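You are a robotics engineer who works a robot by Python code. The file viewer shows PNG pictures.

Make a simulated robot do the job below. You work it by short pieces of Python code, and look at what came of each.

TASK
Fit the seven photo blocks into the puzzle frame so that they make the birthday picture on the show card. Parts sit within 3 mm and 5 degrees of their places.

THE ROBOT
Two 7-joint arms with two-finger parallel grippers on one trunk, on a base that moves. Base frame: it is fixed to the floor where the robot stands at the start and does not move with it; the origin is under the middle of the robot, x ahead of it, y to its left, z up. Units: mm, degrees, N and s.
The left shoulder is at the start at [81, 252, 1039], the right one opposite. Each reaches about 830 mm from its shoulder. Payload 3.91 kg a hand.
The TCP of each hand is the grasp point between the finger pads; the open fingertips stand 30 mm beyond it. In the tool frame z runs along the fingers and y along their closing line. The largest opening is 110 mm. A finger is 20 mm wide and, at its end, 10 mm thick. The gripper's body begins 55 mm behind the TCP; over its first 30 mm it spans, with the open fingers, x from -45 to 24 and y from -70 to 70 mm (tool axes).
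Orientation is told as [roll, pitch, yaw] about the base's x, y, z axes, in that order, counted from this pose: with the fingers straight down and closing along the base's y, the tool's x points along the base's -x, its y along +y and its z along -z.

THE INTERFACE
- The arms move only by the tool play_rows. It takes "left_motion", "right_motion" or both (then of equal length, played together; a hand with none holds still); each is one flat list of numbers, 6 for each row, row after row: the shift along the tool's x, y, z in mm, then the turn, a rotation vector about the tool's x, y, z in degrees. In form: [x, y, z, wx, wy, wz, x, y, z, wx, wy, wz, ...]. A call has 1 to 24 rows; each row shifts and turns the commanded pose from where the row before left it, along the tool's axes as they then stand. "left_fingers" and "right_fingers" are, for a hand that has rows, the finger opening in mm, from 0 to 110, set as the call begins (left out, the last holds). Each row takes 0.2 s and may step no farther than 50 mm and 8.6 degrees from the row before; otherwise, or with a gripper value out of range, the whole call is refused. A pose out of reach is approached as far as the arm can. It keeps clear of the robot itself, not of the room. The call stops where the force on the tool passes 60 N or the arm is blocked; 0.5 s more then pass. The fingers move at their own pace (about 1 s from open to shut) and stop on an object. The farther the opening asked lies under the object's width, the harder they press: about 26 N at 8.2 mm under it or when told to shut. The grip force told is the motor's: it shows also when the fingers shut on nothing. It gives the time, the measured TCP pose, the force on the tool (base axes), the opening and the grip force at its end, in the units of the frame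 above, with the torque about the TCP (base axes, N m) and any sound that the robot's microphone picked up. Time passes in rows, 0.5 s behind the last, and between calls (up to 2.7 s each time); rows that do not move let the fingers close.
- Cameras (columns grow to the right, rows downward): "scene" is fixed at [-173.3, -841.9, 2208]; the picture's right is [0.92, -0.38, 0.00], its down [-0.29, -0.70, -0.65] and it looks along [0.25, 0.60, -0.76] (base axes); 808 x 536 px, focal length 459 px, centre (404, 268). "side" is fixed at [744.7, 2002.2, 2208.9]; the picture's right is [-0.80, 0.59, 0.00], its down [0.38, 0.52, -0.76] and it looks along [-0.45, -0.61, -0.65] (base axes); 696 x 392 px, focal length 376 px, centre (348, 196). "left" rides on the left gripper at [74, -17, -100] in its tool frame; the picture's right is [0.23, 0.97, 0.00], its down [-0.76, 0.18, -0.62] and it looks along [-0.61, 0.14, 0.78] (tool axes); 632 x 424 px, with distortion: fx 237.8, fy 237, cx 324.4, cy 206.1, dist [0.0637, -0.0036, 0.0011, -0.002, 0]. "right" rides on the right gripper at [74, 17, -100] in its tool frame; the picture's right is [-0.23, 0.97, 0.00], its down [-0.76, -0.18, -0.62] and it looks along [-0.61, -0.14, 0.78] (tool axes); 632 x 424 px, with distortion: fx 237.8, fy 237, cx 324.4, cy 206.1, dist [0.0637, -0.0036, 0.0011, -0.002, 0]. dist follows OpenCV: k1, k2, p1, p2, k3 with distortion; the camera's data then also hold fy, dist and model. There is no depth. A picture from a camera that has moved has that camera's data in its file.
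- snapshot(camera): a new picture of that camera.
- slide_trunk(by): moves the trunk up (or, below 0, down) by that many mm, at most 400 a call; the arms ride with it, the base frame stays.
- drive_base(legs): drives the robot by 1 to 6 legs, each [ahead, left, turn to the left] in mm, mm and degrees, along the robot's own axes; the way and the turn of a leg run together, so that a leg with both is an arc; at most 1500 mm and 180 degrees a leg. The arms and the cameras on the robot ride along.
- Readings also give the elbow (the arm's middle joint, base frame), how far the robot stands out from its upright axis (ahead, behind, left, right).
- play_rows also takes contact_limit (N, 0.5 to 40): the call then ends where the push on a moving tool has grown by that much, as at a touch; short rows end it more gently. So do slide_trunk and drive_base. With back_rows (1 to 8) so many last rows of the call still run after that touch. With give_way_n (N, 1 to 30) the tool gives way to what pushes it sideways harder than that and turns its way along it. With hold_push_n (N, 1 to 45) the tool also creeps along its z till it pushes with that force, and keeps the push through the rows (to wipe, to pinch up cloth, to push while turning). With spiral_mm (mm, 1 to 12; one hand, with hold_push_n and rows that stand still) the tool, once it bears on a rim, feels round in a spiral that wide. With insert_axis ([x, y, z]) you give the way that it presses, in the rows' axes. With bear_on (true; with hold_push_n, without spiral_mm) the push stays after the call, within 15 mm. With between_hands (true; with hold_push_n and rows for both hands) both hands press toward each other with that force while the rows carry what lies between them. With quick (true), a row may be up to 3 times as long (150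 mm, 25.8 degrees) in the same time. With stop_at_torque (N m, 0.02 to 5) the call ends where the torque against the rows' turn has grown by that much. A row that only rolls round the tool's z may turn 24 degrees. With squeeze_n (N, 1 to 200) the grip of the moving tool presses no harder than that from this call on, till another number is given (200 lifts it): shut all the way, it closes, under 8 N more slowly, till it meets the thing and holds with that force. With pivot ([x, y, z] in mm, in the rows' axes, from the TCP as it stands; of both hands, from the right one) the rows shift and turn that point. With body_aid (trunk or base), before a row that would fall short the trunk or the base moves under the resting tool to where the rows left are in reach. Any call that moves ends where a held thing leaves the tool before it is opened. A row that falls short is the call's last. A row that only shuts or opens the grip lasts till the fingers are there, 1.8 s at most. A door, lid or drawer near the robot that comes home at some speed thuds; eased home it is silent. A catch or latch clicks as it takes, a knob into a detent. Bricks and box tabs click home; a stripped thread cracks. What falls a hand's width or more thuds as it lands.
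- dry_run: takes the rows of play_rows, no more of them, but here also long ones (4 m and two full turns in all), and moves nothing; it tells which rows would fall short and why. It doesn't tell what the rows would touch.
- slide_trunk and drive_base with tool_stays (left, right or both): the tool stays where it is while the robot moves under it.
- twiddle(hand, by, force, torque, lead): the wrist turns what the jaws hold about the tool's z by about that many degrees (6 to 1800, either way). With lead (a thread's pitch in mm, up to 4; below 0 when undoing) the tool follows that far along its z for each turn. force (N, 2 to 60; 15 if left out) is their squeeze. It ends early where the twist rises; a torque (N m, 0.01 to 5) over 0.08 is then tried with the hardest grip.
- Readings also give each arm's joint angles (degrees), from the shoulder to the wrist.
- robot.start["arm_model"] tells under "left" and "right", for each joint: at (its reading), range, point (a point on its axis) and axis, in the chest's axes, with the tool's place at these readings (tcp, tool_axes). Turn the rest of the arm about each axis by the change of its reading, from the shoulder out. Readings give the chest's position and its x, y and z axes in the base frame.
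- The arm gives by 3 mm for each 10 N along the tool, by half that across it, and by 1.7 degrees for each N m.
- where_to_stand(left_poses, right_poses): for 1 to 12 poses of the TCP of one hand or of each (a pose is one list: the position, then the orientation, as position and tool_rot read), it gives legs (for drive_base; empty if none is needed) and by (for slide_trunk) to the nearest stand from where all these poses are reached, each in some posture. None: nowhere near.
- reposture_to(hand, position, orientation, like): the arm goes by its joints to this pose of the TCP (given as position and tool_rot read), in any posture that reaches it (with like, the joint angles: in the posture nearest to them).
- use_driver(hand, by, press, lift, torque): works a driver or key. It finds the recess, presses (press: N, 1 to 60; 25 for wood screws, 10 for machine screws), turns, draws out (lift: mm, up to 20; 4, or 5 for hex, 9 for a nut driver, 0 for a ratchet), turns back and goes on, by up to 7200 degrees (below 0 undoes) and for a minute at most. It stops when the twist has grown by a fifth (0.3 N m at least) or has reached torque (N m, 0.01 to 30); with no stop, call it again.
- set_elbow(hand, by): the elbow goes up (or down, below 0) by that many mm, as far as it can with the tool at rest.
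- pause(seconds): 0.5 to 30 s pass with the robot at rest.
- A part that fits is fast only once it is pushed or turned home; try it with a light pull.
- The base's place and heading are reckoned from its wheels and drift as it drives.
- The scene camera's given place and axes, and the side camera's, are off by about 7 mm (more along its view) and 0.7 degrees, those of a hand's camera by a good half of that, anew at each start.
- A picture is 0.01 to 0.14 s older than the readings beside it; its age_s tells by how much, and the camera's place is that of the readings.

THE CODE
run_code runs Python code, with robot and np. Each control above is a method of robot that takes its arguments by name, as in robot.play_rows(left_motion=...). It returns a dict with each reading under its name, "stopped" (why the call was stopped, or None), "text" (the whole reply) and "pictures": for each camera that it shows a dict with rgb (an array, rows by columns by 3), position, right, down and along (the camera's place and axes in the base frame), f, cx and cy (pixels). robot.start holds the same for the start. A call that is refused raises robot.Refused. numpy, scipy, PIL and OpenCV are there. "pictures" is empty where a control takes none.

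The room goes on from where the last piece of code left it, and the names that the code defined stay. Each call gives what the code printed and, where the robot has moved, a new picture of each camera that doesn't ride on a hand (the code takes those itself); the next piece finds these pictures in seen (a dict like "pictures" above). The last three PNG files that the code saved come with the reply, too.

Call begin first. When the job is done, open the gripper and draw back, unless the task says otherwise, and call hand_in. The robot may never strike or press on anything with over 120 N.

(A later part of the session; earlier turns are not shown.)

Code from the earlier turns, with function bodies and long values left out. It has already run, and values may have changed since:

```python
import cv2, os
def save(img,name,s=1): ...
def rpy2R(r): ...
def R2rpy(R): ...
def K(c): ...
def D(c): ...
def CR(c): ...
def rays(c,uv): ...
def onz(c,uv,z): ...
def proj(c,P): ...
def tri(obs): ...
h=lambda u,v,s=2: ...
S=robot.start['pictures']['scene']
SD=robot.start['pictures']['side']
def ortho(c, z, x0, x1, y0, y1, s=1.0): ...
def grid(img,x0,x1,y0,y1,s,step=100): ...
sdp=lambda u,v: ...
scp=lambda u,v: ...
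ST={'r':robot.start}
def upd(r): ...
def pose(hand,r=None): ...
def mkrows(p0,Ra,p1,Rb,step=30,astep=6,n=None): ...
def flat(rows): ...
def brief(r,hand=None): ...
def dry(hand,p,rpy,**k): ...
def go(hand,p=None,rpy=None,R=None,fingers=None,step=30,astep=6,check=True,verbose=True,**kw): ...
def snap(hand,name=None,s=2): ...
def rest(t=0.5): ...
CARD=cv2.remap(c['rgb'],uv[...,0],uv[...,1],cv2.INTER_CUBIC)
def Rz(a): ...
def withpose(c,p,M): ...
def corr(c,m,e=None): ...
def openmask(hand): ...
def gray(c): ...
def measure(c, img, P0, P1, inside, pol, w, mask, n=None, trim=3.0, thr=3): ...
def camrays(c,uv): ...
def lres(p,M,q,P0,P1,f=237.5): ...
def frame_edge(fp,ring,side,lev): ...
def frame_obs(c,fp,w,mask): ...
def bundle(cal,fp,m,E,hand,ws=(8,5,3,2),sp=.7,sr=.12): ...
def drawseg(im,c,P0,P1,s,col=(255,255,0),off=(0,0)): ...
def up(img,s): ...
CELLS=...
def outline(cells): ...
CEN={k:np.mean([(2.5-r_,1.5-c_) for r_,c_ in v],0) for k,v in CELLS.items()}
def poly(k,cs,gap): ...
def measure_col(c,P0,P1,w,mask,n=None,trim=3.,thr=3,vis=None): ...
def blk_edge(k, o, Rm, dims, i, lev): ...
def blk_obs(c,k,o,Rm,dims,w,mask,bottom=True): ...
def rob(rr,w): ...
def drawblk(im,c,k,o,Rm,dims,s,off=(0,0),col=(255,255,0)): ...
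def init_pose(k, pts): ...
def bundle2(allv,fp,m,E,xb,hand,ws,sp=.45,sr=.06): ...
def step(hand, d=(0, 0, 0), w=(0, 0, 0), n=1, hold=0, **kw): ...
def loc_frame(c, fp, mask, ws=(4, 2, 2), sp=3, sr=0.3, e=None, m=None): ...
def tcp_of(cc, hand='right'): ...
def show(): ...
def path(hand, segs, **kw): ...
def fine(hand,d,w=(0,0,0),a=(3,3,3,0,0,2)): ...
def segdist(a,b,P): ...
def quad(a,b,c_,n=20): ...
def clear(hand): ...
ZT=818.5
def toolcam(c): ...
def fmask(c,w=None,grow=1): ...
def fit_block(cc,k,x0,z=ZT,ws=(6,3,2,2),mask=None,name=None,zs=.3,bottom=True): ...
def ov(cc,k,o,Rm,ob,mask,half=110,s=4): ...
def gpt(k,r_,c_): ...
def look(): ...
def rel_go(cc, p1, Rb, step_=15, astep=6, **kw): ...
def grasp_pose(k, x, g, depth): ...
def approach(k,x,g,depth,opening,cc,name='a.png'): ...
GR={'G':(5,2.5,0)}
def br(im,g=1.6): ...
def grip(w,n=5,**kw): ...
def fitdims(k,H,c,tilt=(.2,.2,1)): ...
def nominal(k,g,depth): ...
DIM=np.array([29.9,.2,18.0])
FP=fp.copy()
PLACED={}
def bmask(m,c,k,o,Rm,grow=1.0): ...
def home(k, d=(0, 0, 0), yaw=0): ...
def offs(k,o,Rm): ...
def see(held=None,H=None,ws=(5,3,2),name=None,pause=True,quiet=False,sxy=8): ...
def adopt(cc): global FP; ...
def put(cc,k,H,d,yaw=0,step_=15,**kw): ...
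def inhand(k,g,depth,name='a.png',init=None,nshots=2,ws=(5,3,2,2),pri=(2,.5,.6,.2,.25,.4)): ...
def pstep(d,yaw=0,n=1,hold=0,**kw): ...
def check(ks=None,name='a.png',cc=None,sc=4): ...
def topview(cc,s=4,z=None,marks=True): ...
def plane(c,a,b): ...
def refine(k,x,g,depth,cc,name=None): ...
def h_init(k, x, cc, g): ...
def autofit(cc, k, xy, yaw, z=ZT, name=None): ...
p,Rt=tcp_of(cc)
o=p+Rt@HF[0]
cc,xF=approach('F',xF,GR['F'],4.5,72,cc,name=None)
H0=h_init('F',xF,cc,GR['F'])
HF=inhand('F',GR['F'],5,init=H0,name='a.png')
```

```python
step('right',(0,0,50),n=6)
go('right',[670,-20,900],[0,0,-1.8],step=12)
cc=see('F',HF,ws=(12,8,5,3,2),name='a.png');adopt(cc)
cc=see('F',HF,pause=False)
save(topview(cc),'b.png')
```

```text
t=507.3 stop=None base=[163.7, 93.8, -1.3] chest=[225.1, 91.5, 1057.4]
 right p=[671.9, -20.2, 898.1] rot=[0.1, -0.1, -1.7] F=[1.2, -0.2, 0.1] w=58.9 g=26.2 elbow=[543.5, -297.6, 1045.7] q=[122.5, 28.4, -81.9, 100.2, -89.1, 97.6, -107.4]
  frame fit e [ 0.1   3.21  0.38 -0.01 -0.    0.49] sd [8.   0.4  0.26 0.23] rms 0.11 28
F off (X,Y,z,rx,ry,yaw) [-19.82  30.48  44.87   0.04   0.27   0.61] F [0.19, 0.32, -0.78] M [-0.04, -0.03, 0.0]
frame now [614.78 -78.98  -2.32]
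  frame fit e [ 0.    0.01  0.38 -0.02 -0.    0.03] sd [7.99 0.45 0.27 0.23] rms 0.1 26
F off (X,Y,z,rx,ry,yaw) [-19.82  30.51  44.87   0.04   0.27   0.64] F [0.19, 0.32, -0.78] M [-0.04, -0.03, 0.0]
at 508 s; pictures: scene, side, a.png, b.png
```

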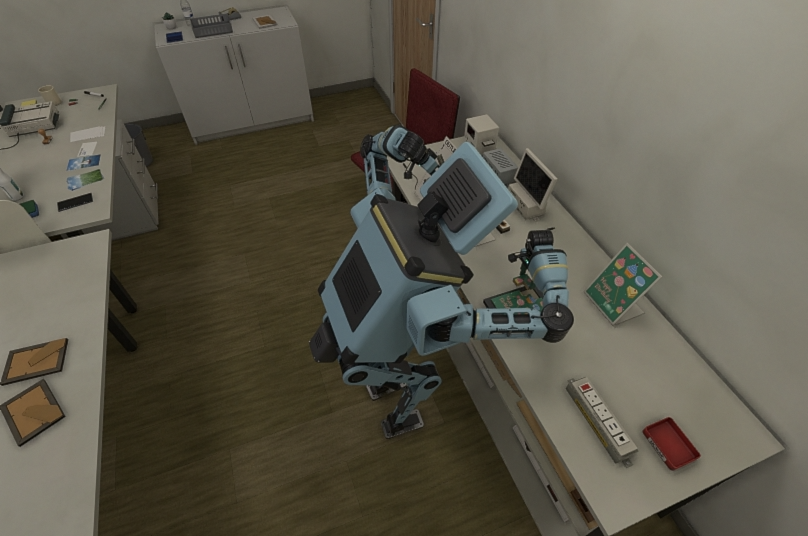

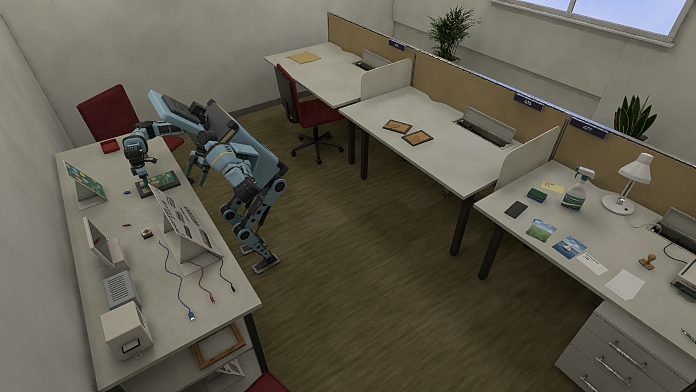

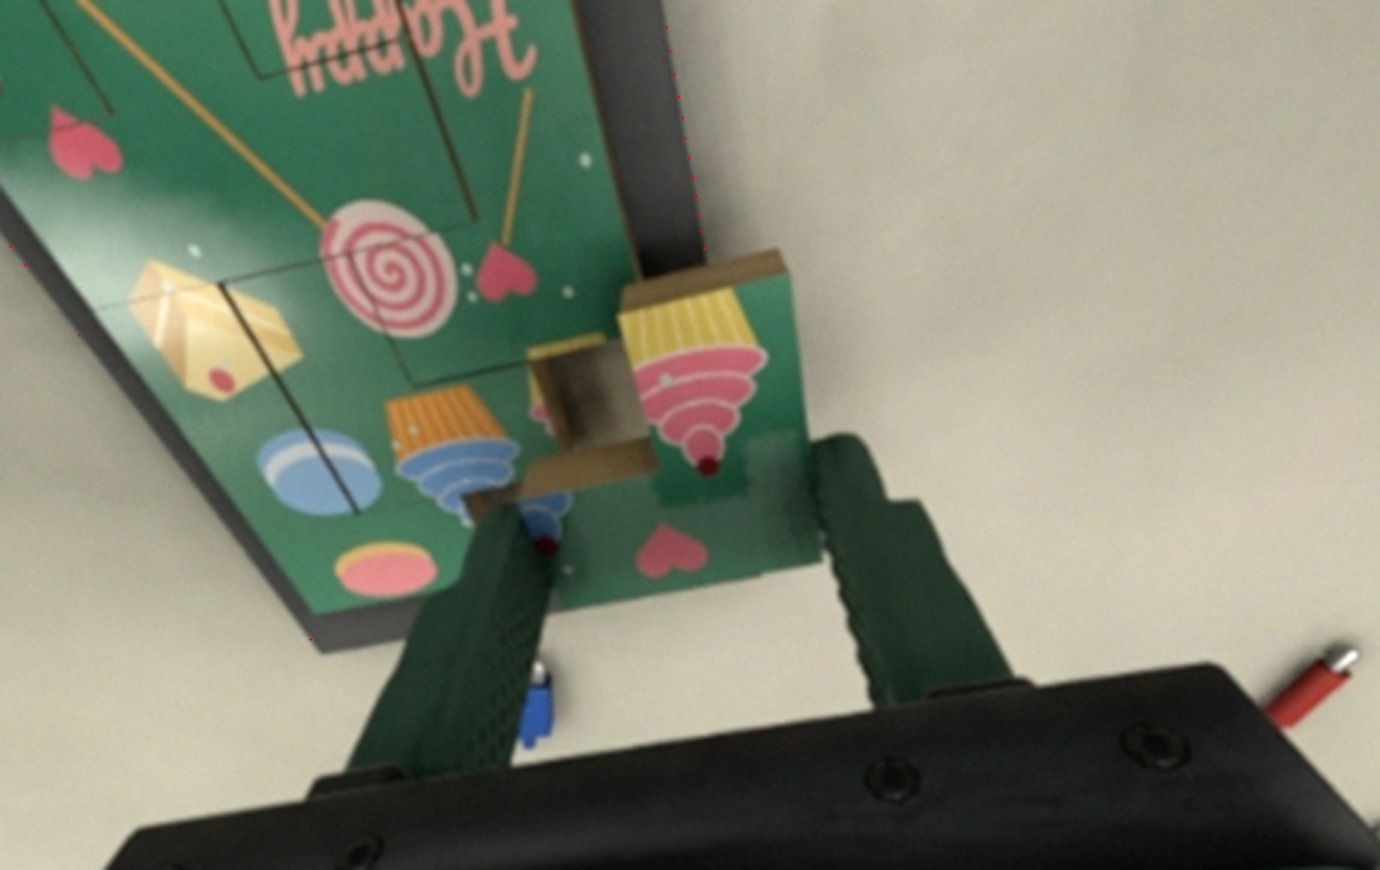

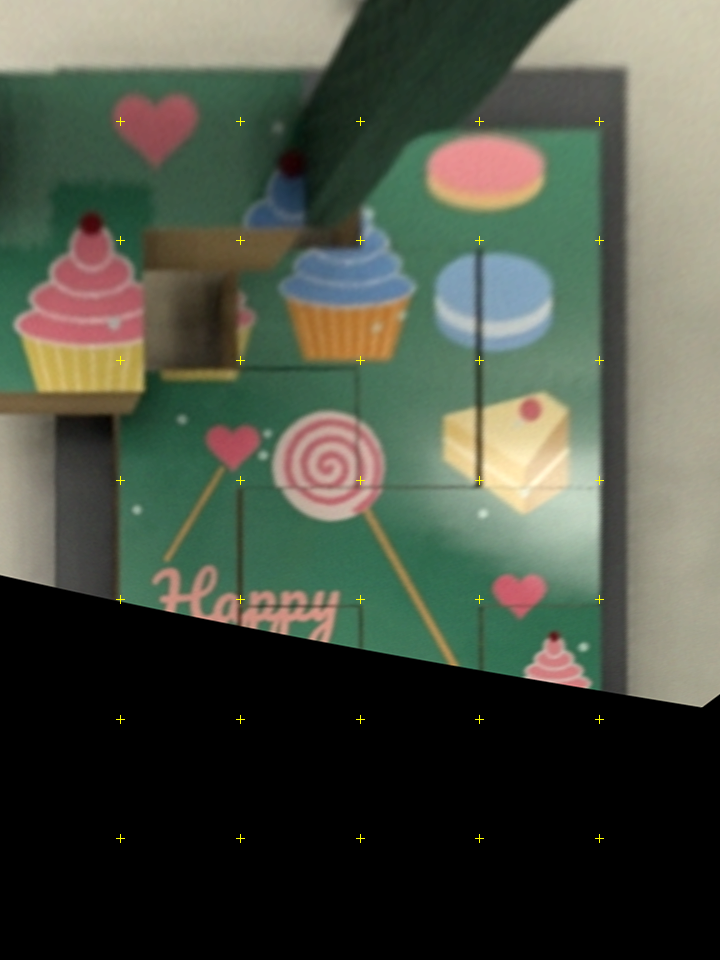

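```python
go('right',[585,-60,905],[0,0,-2],step=12,verbose=False)
cc=see('F',HF,ws=(5,3,2));adopt(cc)
cc=see('F',HF,pause=False,quiet=True)
put(cc,'F',HF,(2.5,2.5,27),step_=12)
cc=see('F',HF,sxy=.7,name='a.png')
```

```text
frame fit e [ 0.95 -1.98 -0.13 -0.    0.   -0.25] sd [0.27 0.31 0.17 0.09] rms 0.1 93
F off (X,Y,z,rx,ry,yaw) [-103.51  -12.99   51.19    0.27    0.72    0.01] F [0.26, -0.11, -0.65] M [-0.02, 0.0, 0.0]
frame now [614.01 -76.54  -2.07]
F off (X,Y,z,rx,ry,yaw) [-103.54  -12.99   51.2     0.27    0.72    0.03] F [0.26, -0.11, -0.65] M [-0.02, 0.0, 0.0]
  frame fit e [ 0.08  2.15 -0.73  0.11 -0.03  0.23] sd [0.7  0.25 0.18 0.12] rms 0.26 55
F off (X,Y,z,rx,ry,yaw) [ 3.76  3.9  27.78 -0.06 -0.15  0.2 ] F [-0.08, -0.39, -0.3] M [0.02, -0.01, -0.02]
at 513 s; pictures: scene, side, a.png
```

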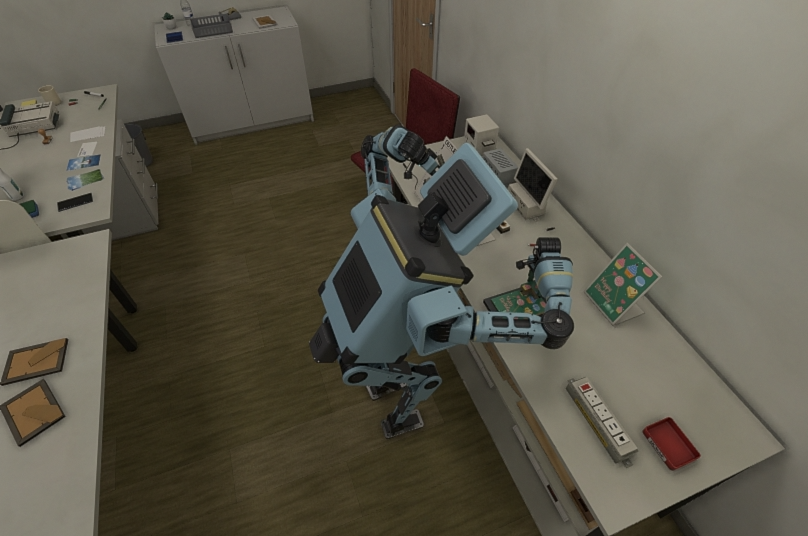

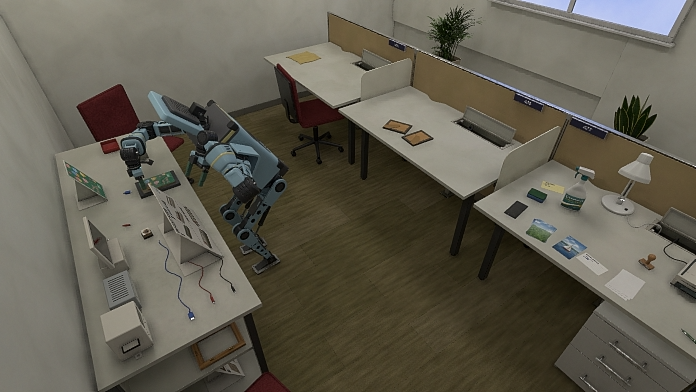

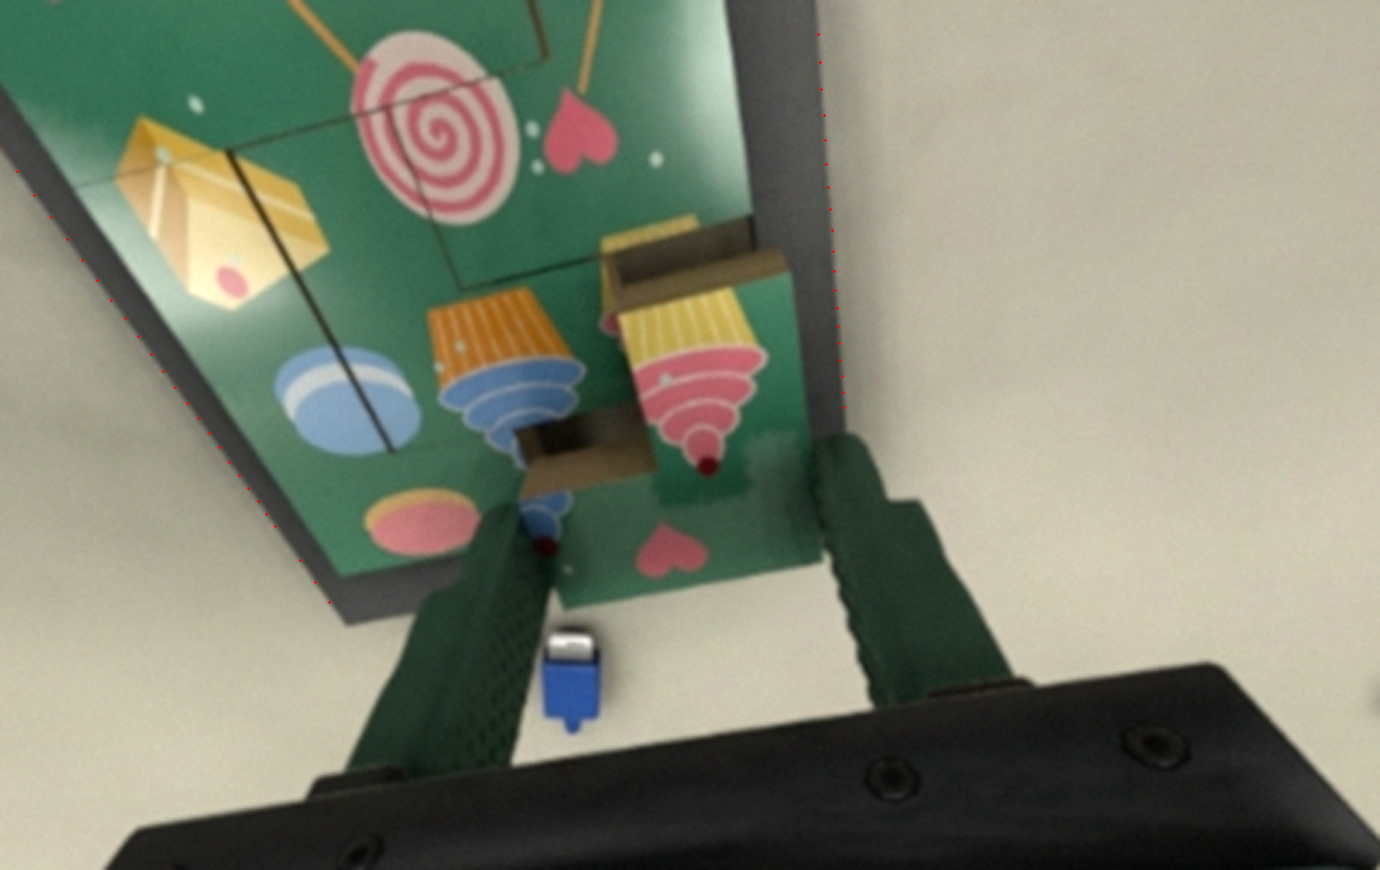

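```python
FP[1]-=1.2;FP[2]-=.08
cc=see('F',HF,sxy=.8,pause=False)
put(cc,'F',HF,(2.5,2.5,11),step_=2.5,contact_limit=2.5)
cc=see('F',HF,sxy=.7)
pstep((-.9-cc['off'][0],-.6-cc['off'][1],0),n=4,contact_limit=2.5)
cc=see('F',HF,name='a.png',sxy=.7)
```

```text
frame fit e [ 0.04  1.16 -0.78  0.06 -0.02  0.1 ] sd [0.8  0.26 0.18 0.11] rms 0.16 56
F off (X,Y,z,rx,ry,yaw) [ 3.62  3.94 27.73 -0.11 -0.15  0.16] F [-0.08, -0.39, -0.3] M [0.02, -0.01, -0.02]
  frame fit e [ 0.02  0.58 -0.55  0.04 -0.01  0.19] sd [0.7  0.24 0.19 0.15] rms 0.14 39
F off (X,Y,z,rx,ry,yaw) [ 1.38  2.5  11.16 -0.12 -0.15  0.2 ] F [0.02, -0.04, -0.12] M [0.01, 0.01, 0.0]
  frame fit e [-0.29  1.1  -0.62  0.06 -0.    0.08] sd [0.4  0.24 0.17 0.12] rms 0.17 49
F off (X,Y,z,rx,ry,yaw) [-0.89 -0.52 10.88 -0.15 -0.14  0.13] F [0.18, 0.01, -0.27] M [0.0, 0.02, 0.01]
at 517 s; pictures: scene, side, a.png
```

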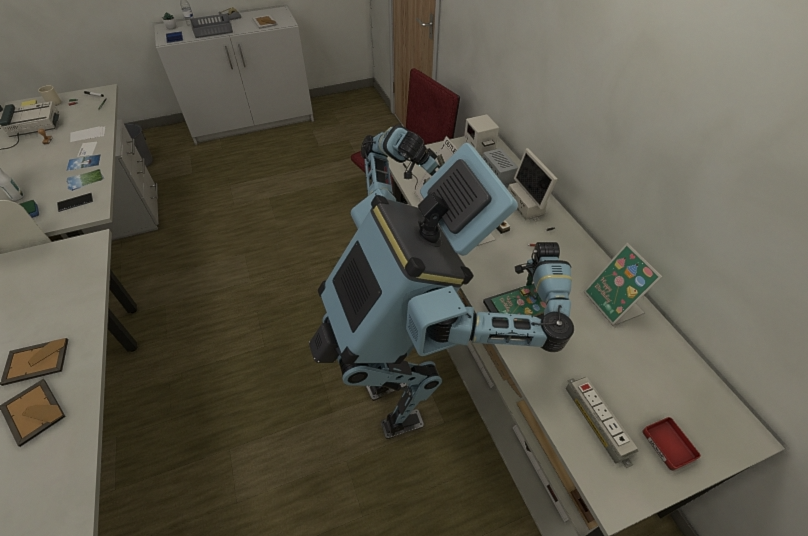

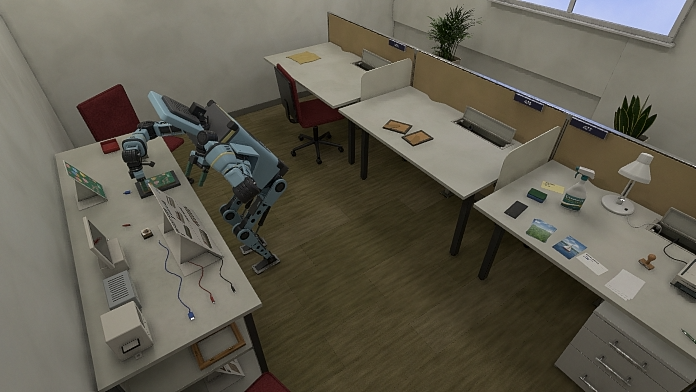

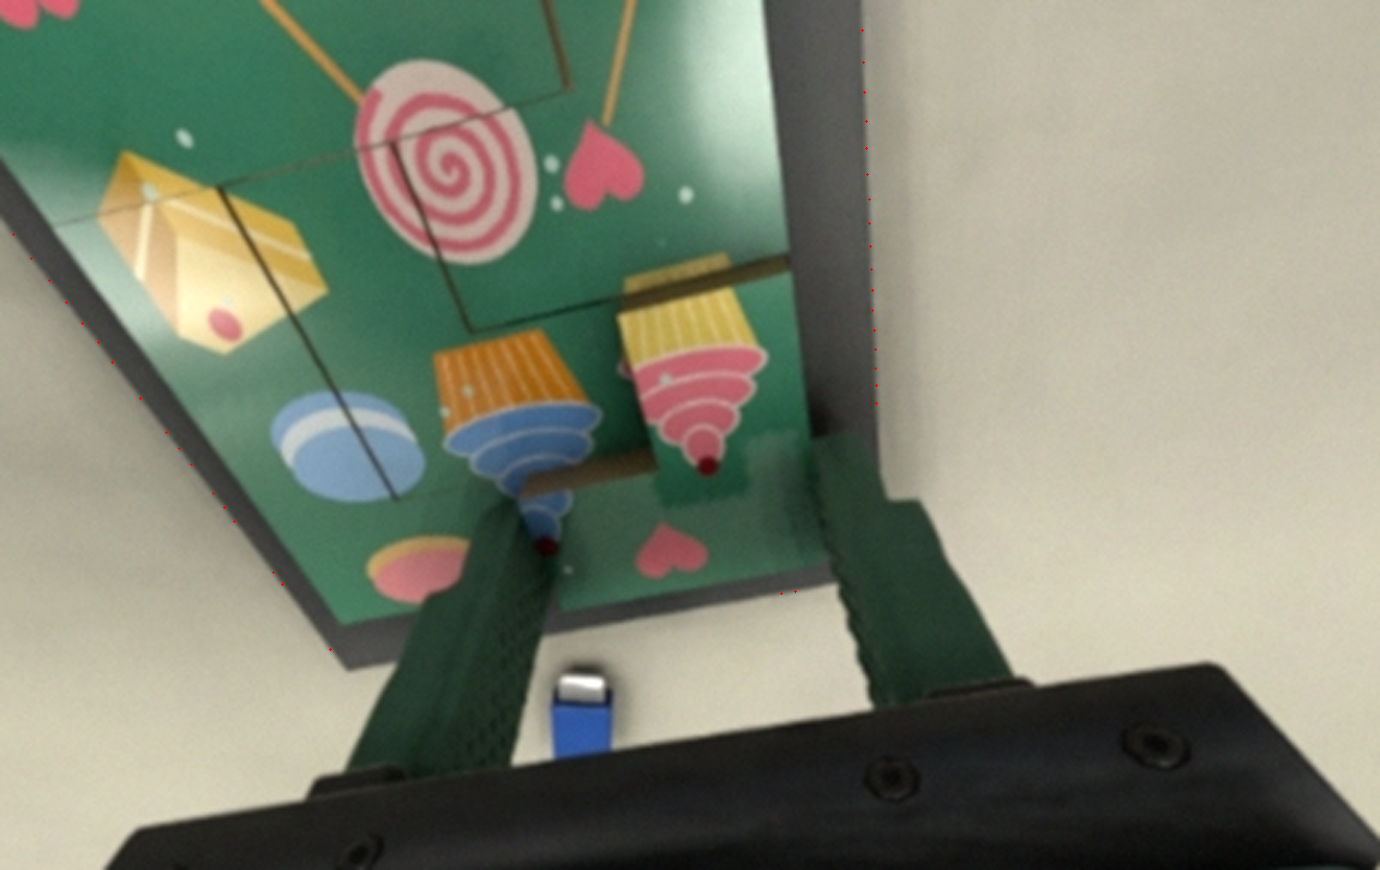

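```python
pstep((0,0,5.5-cc['off'][2]),n=5,contact_limit=2)
cc=see('F',HF,name='a.png',sxy=.7)
```

```text
frame fit e [-0.46  0.66 -0.41  0.03  0.01  0.14] sd [0.31 0.23 0.17 0.13] rms 0.12 58
F off (X,Y,z,rx,ry,yaw) [-1.01 -0.38  5.33 -0.04 -0.11  0.16] F [-0.61, 0.51, 0.28] M [-0.02, -0.02, 0.02]
at 519 s; pictures: scene, side, a.png
```

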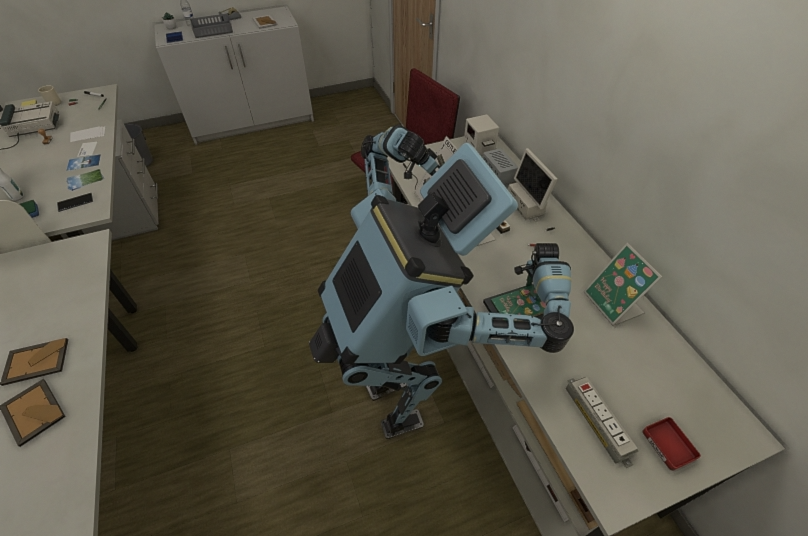

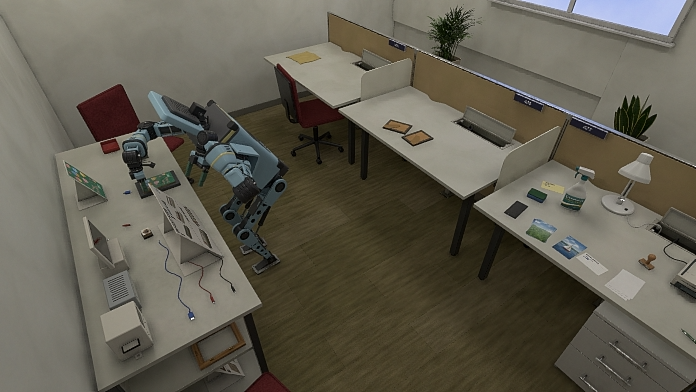

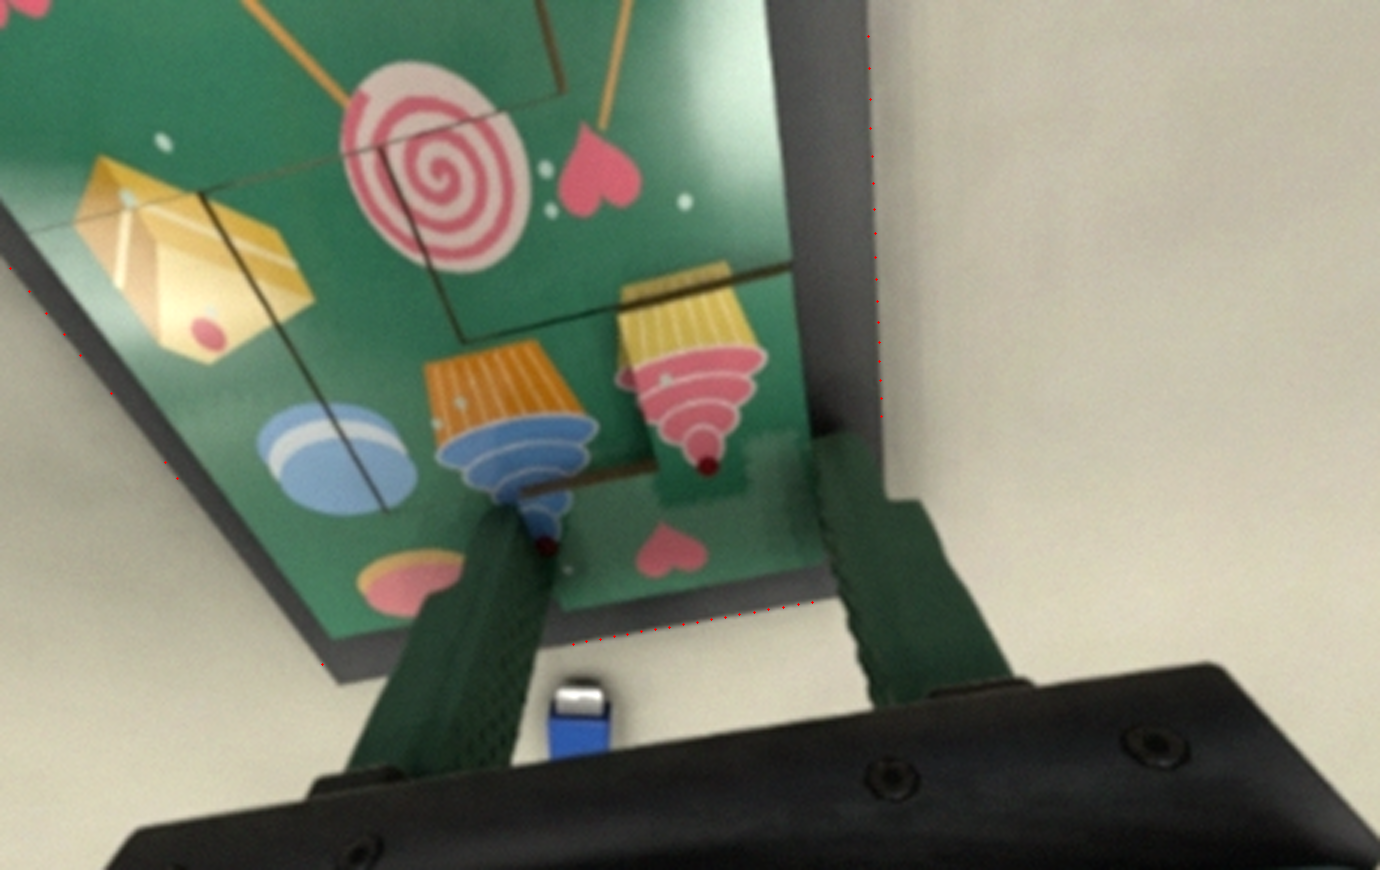

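```python
r=grip(68);print([l for l in r['text'].split('\n') if 'sound' in l.lower() or 'heard' in l.lower()]);rest()
step('right',(0,0,15),n=3)
PLACED['F']=(-1,-.4,0)
cc=see(name='a.png')
go('right',[585,-85,925],[0,0,-2],fingers=110,verbose=False)
cc,out=check(name='b.png')
```

```text
width 67.2 grip 0.2 F [-0.09, 0.1, 0.35] None
[]
  frame fit e [-1.35  0.41 -0.07 -0.   -0.02  0.06] sd [0.35 0.26 0.17 0.1 ] rms 0.07 79
  frame fit e [-1.45  0.77  0.58 -0.01 -0.03  0.09] sd [0.28 0.34 0.17 0.05] rms 0.09 103
G pose [ 547.96 -111.23   -2.62  830.51] rms 0.27 n 44
   -> G [ 0.04 -1.06 -0.13 -0.48]
D pose [590.78 -92.77  -1.97 830.59] rms 0.42 n 73
   -> D [-0.22 -0.94 -0.06  0.18]
C pose [550.28 -50.48  -2.31 830.48] rms 0.39 n 54
   -> C [ 0.08 -0.06 -0.17 -0.16]
A pose [607.72 -39.47  -1.64 830.74] rms 0.33 n 55
   -> A [-0.24  0.63  0.1   0.51]
E pose [648.37 -85.74  -2.44 830.52] rms 0.33 n 50
   -> E [-0.25 -1.72 -0.12 -0.29]
B pose [ 662.82 -117.67   -2.17  830.57] rms 0.4 n 90
   -> B [-2.05 -0.69 -0.08 -0.03]
F pose [678.51 -45.63  -2.28 830.74] rms 0.26 n 56
   -> F [-1.53 -0.37  0.09 -0.13]
at 524 s; pictures: scene, side, a.png, b.png
```

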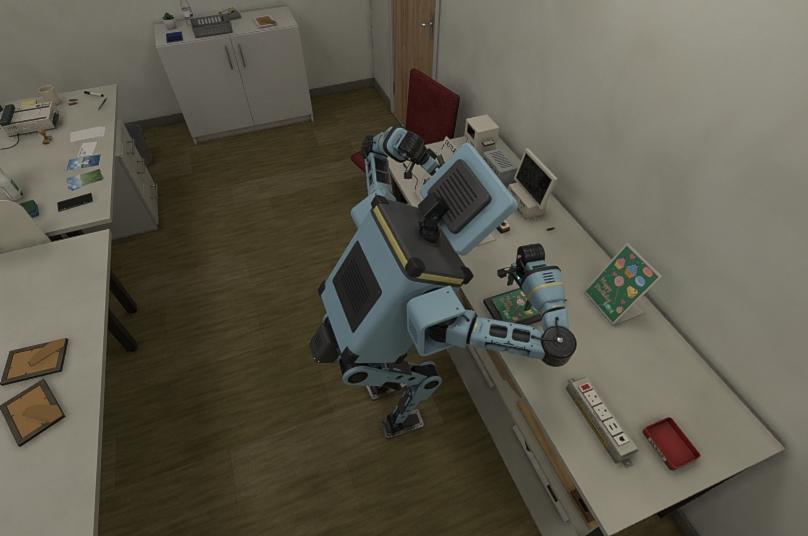

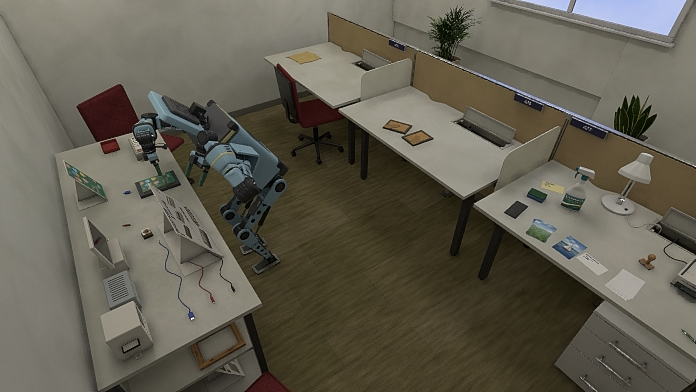

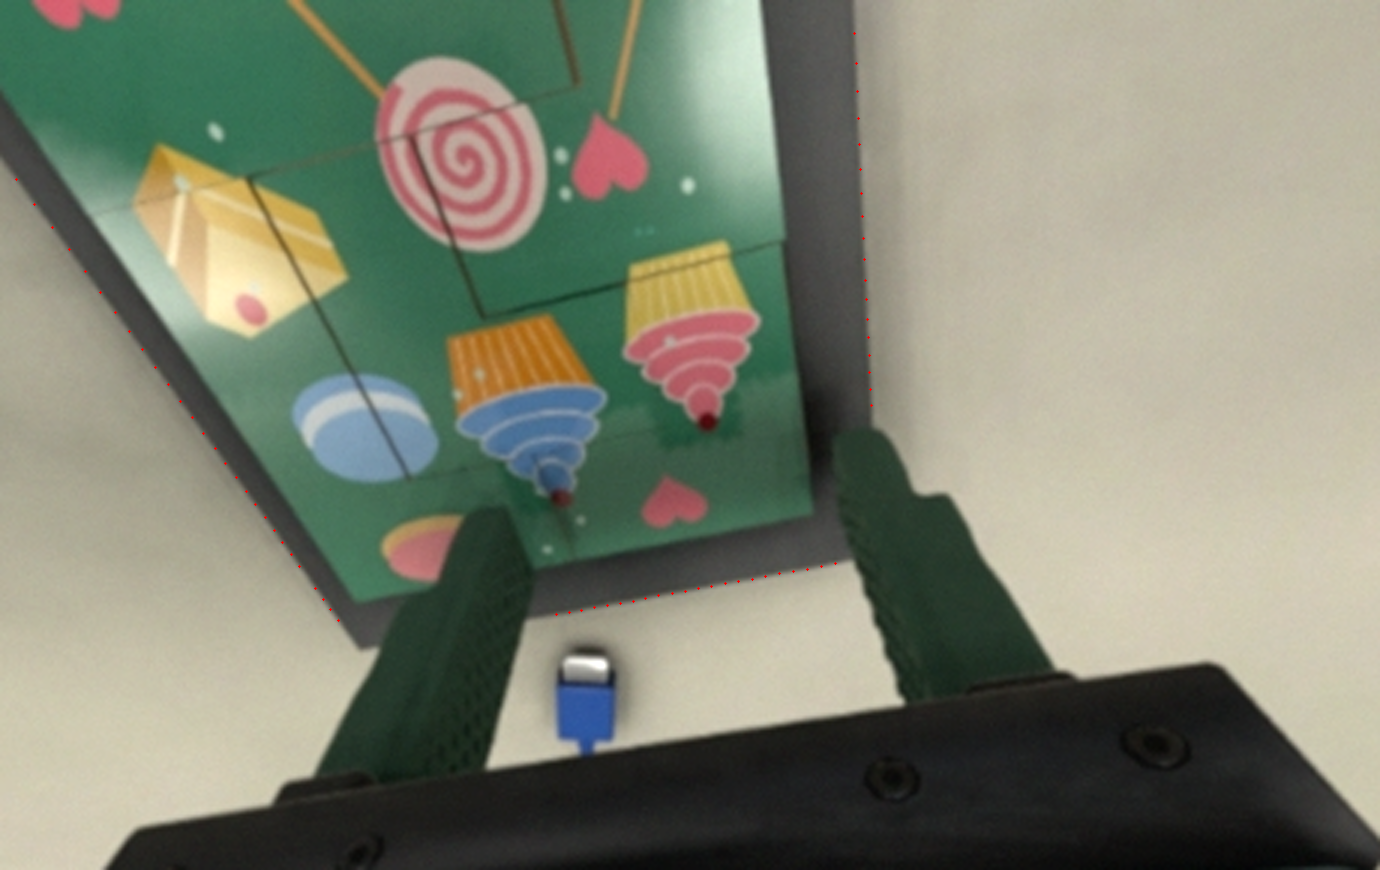

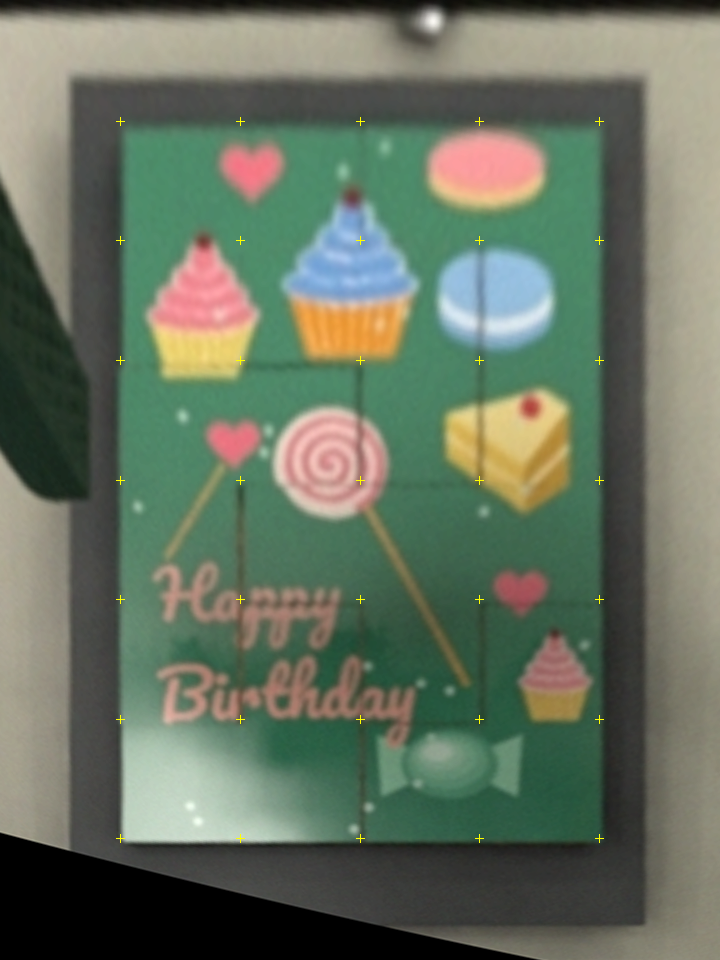

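```python
c_a=cc
go('right',[620,-70,925],[0,0,-90],verbose=False)
c_m=see()
go('right',[655,-62,925],[0,0,-182],verbose=False)
c_b=see()
Ta,Tb,Tm=[topview(c,4,marks=False) for c in(c_a,c_b,c_m)]
save(np.hstack([topview(c_b,4),cv2.resize(br(CARD),(640,960))]),'a.png')
# parallax between opposite views -> height of each block
for k in CELLS:
    m=np.zeros(Ta.shape[:2],np.uint8);P=poly(k,DIM[0],2.5)+CEN[k]*DIM[0]
    cv2.fillPoly(m,[np.int32(np.c_[(90-P[:,1])*4,(120-P[:,0])*4])],1)
    m&=((Ta.sum(2)>60)&(Tb.sum(2)>60)).astype(np.uint8)
    f=lambda T:(lambda g:(cv2.GaussianBlur(g,(0,0),2)-cv2.GaussianBlur(g,(0,0),8)))(T[...,0].astype(np.float32))
    a,b_=f(Ta),f(Tb);best=max((float((a*np.roll(b_,(i,j),(0,1)))[m>0].sum()),i,j) for i in range(-10,11) for j in range(-6,7))
    o=home(k)[0];sl=(o[0]-c_a['position'][0])/(c_a['position'][2]-o[2])-(o[0]-c_b['position'][0])/(c_b['position'][2]-o[2])
    print(k,'shift mm',best[1]/4,best[2]/4,'height error',round(-best[1]/4/sl,2))
# outline of the whole picture against the frame
print({k:np.round(v[[0,1,5]],1) for k,v in check(cc=c_b,name=None)[1].items()})
```

```text
frame fit e [ 1.51  0.48  0.43 -0.01  0.    0.04] sd [0.38 0.31 0.15 0.05] rms 0.07 97
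  frame fit e [0.88 0.56 0.5  0.   0.01 0.1 ] sd [0.3  0.35 0.18 0.06] rms 0.08 106
A shift mm 0.25 0.0 height error -0.23
B shift mm 0.25 0.25 height error -0.23
C shift mm 0.25 0.0 height error -0.23
D shift mm 0.25 0.0 height error -0.23
E shift mm 0.25 0.0 height error -0.23
F shift mm 0.0 0.0 height error 0.0
G shift mm 0.25 0.0 height error -0.23
G pose [ 544.08 -111.05   -2.35  830.67] rms 0.4 n 37
   -> G [-3.85 -1.02  0.03 -0.2 ]
D pose [590.19 -90.66  -0.29 830.61] rms 0.49 n 52
   -> D [-0.89  1.15 -0.03  1.86]
C pose [549.38 -50.72  -2.48 830.65] rms 0.36 n 35
   -> C [-0.81 -0.33  0.01 -0.34]
A pose [607.48 -39.54  -1.7  830.69] rms 0.38 n 87
   -> A [-0.48  0.56  0.05  0.45]
E pose [646.48 -85.39  -2.46 830.56] rms 0.44 n 48
   -> E [-2.15 -1.44 -0.09 -0.31]
B pose [ 663.01 -117.61   -1.75  830.54] rms 0.36 n 52
   -> B [-1.86 -0.63 -0.11  0.4 ]
F pose [678.77 -45.69  -2.13 830.77] rms 0.34 n 60
   -> F [-1.27 -0.43  0.12  0.02]
{'G': array([-3.8, -1. , -0.2]), 'D': array([-0.9,  1.2,  1.9]), 'C': array([-0.8, -0.3, -0.3]), 'A': array([-0.5,  0.6,  0.4]), 'E': array([-2.1, -1.4, -0.3]), 'B': array([-1.9, -0.6,  0.4]), 'F': array([-1.3, -0.4,  0. ])}
at 532 s; pictures: scene, side, a.png
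```

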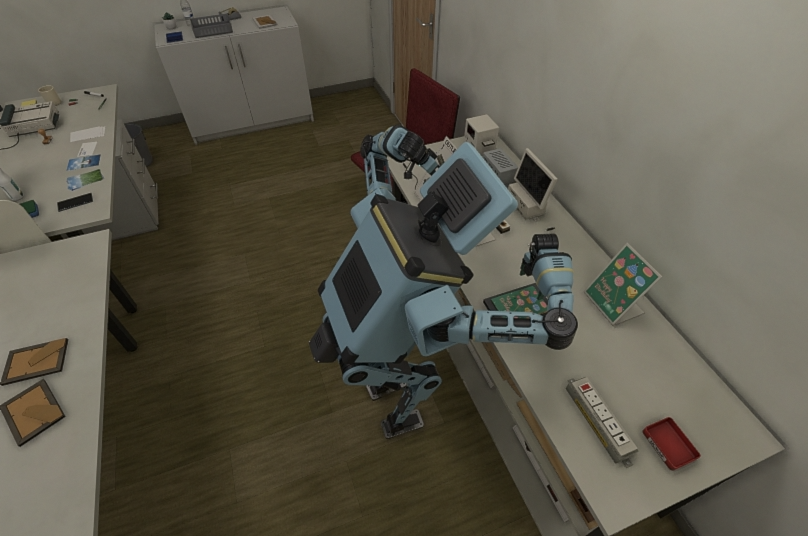

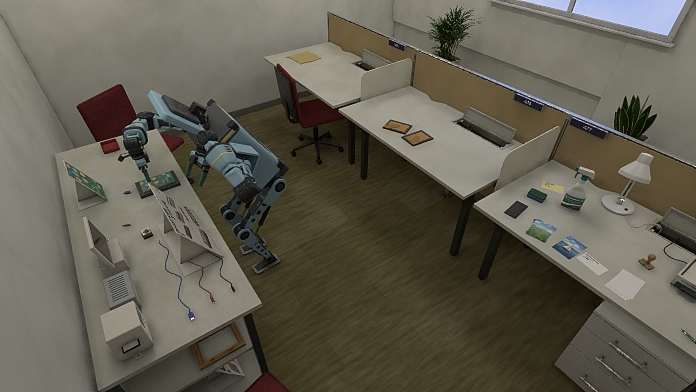

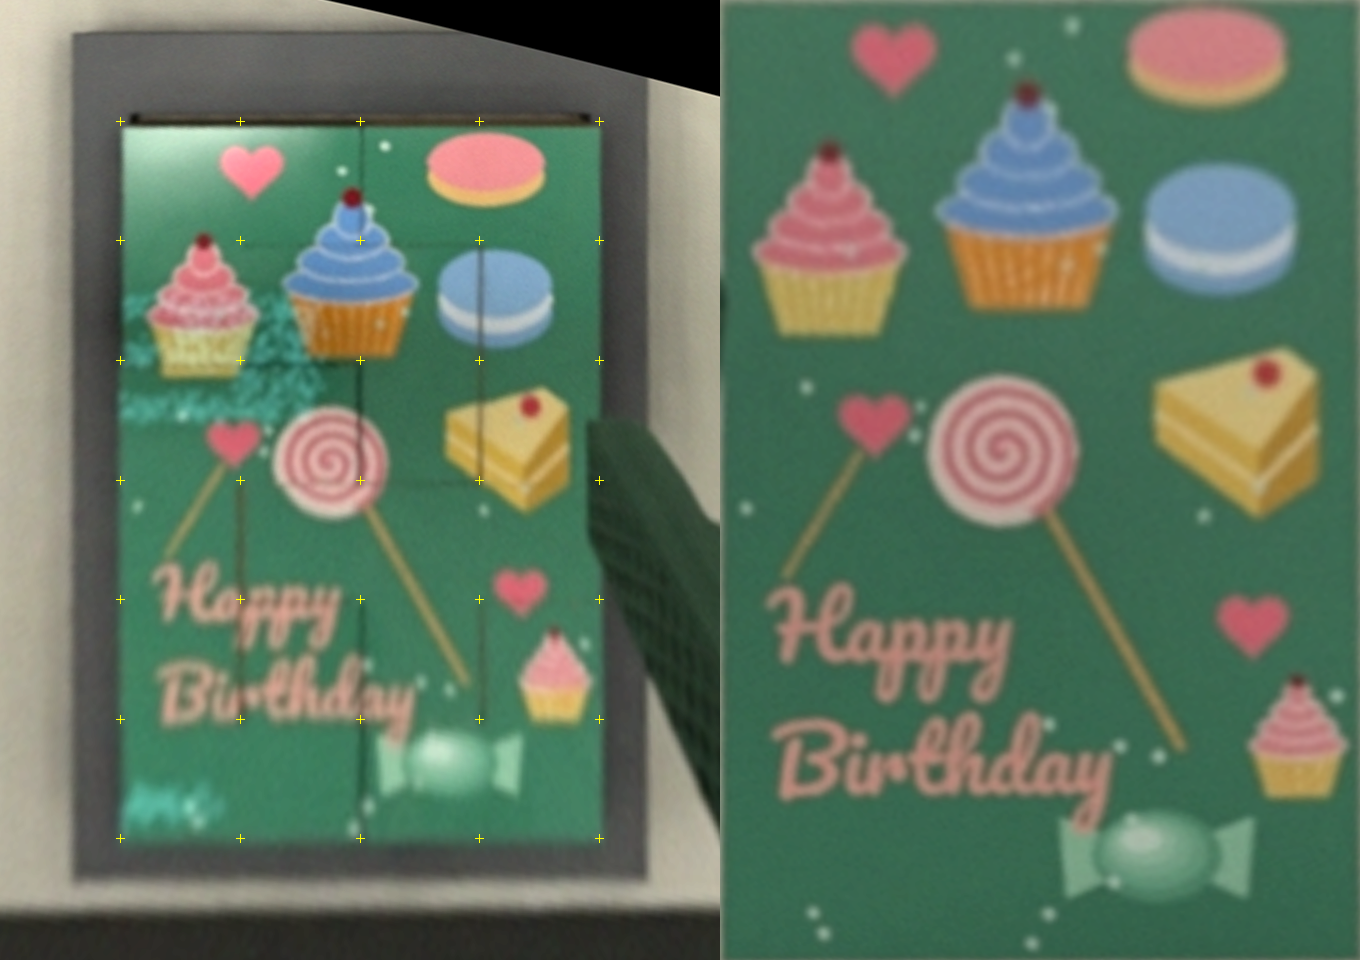

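```python
go('right',[600,-170,960],[0,0,-90],verbose=False)
go('right',[560,-300,1000],[0,-10,-10],verbose=False)
r=upd(robot.drive_base(legs=[[-170,-90,0]]));rest(2);brief(ST['r'])
s3=robot.snapshot(camera='scene')['pictures']['scene'];d3=robot.snapshot(camera='side')['pictures']['side']
b=(420,1120,-800,800)
save(np.vstack([ortho(S,810,*b,.9),ortho(s3,810,*b,.9)]),'a.png')
save(np.vstack([ortho(SD,810,*b,.9),ortho(d3,810,*b,.9)]),'b.png')
```

```text
t=542.7 stop=None base=[-14.9, 3.0, -1.1] chest=[49.7, 2.7, 1058.2]
 left p=[307.7, 332.8, 1121.2] rot=[0.2, -34.8, 10.0] F=[-0.2, 0.2, -0.2] w=110.2 g=0.1 elbow=[156.2, 570.4, 1111.2] q=[153.7, 76.7, -57.3, 141.0, -69.9, 114.5, -104.2]
 right p=[385.5, -387.8, 1000.9] rot=[-0.1, -9.8, -9.6] F=[-0.2, 0.5, 0.5] w=109.7 g=0.0 elbow=[145.8, -573.4, 1064.7] q=[129.0, 79.3, -68.4, 124.9, -81.3, 106.2, -125.1]
at 543 s; pictures: scene, side, a.png, b.png
```

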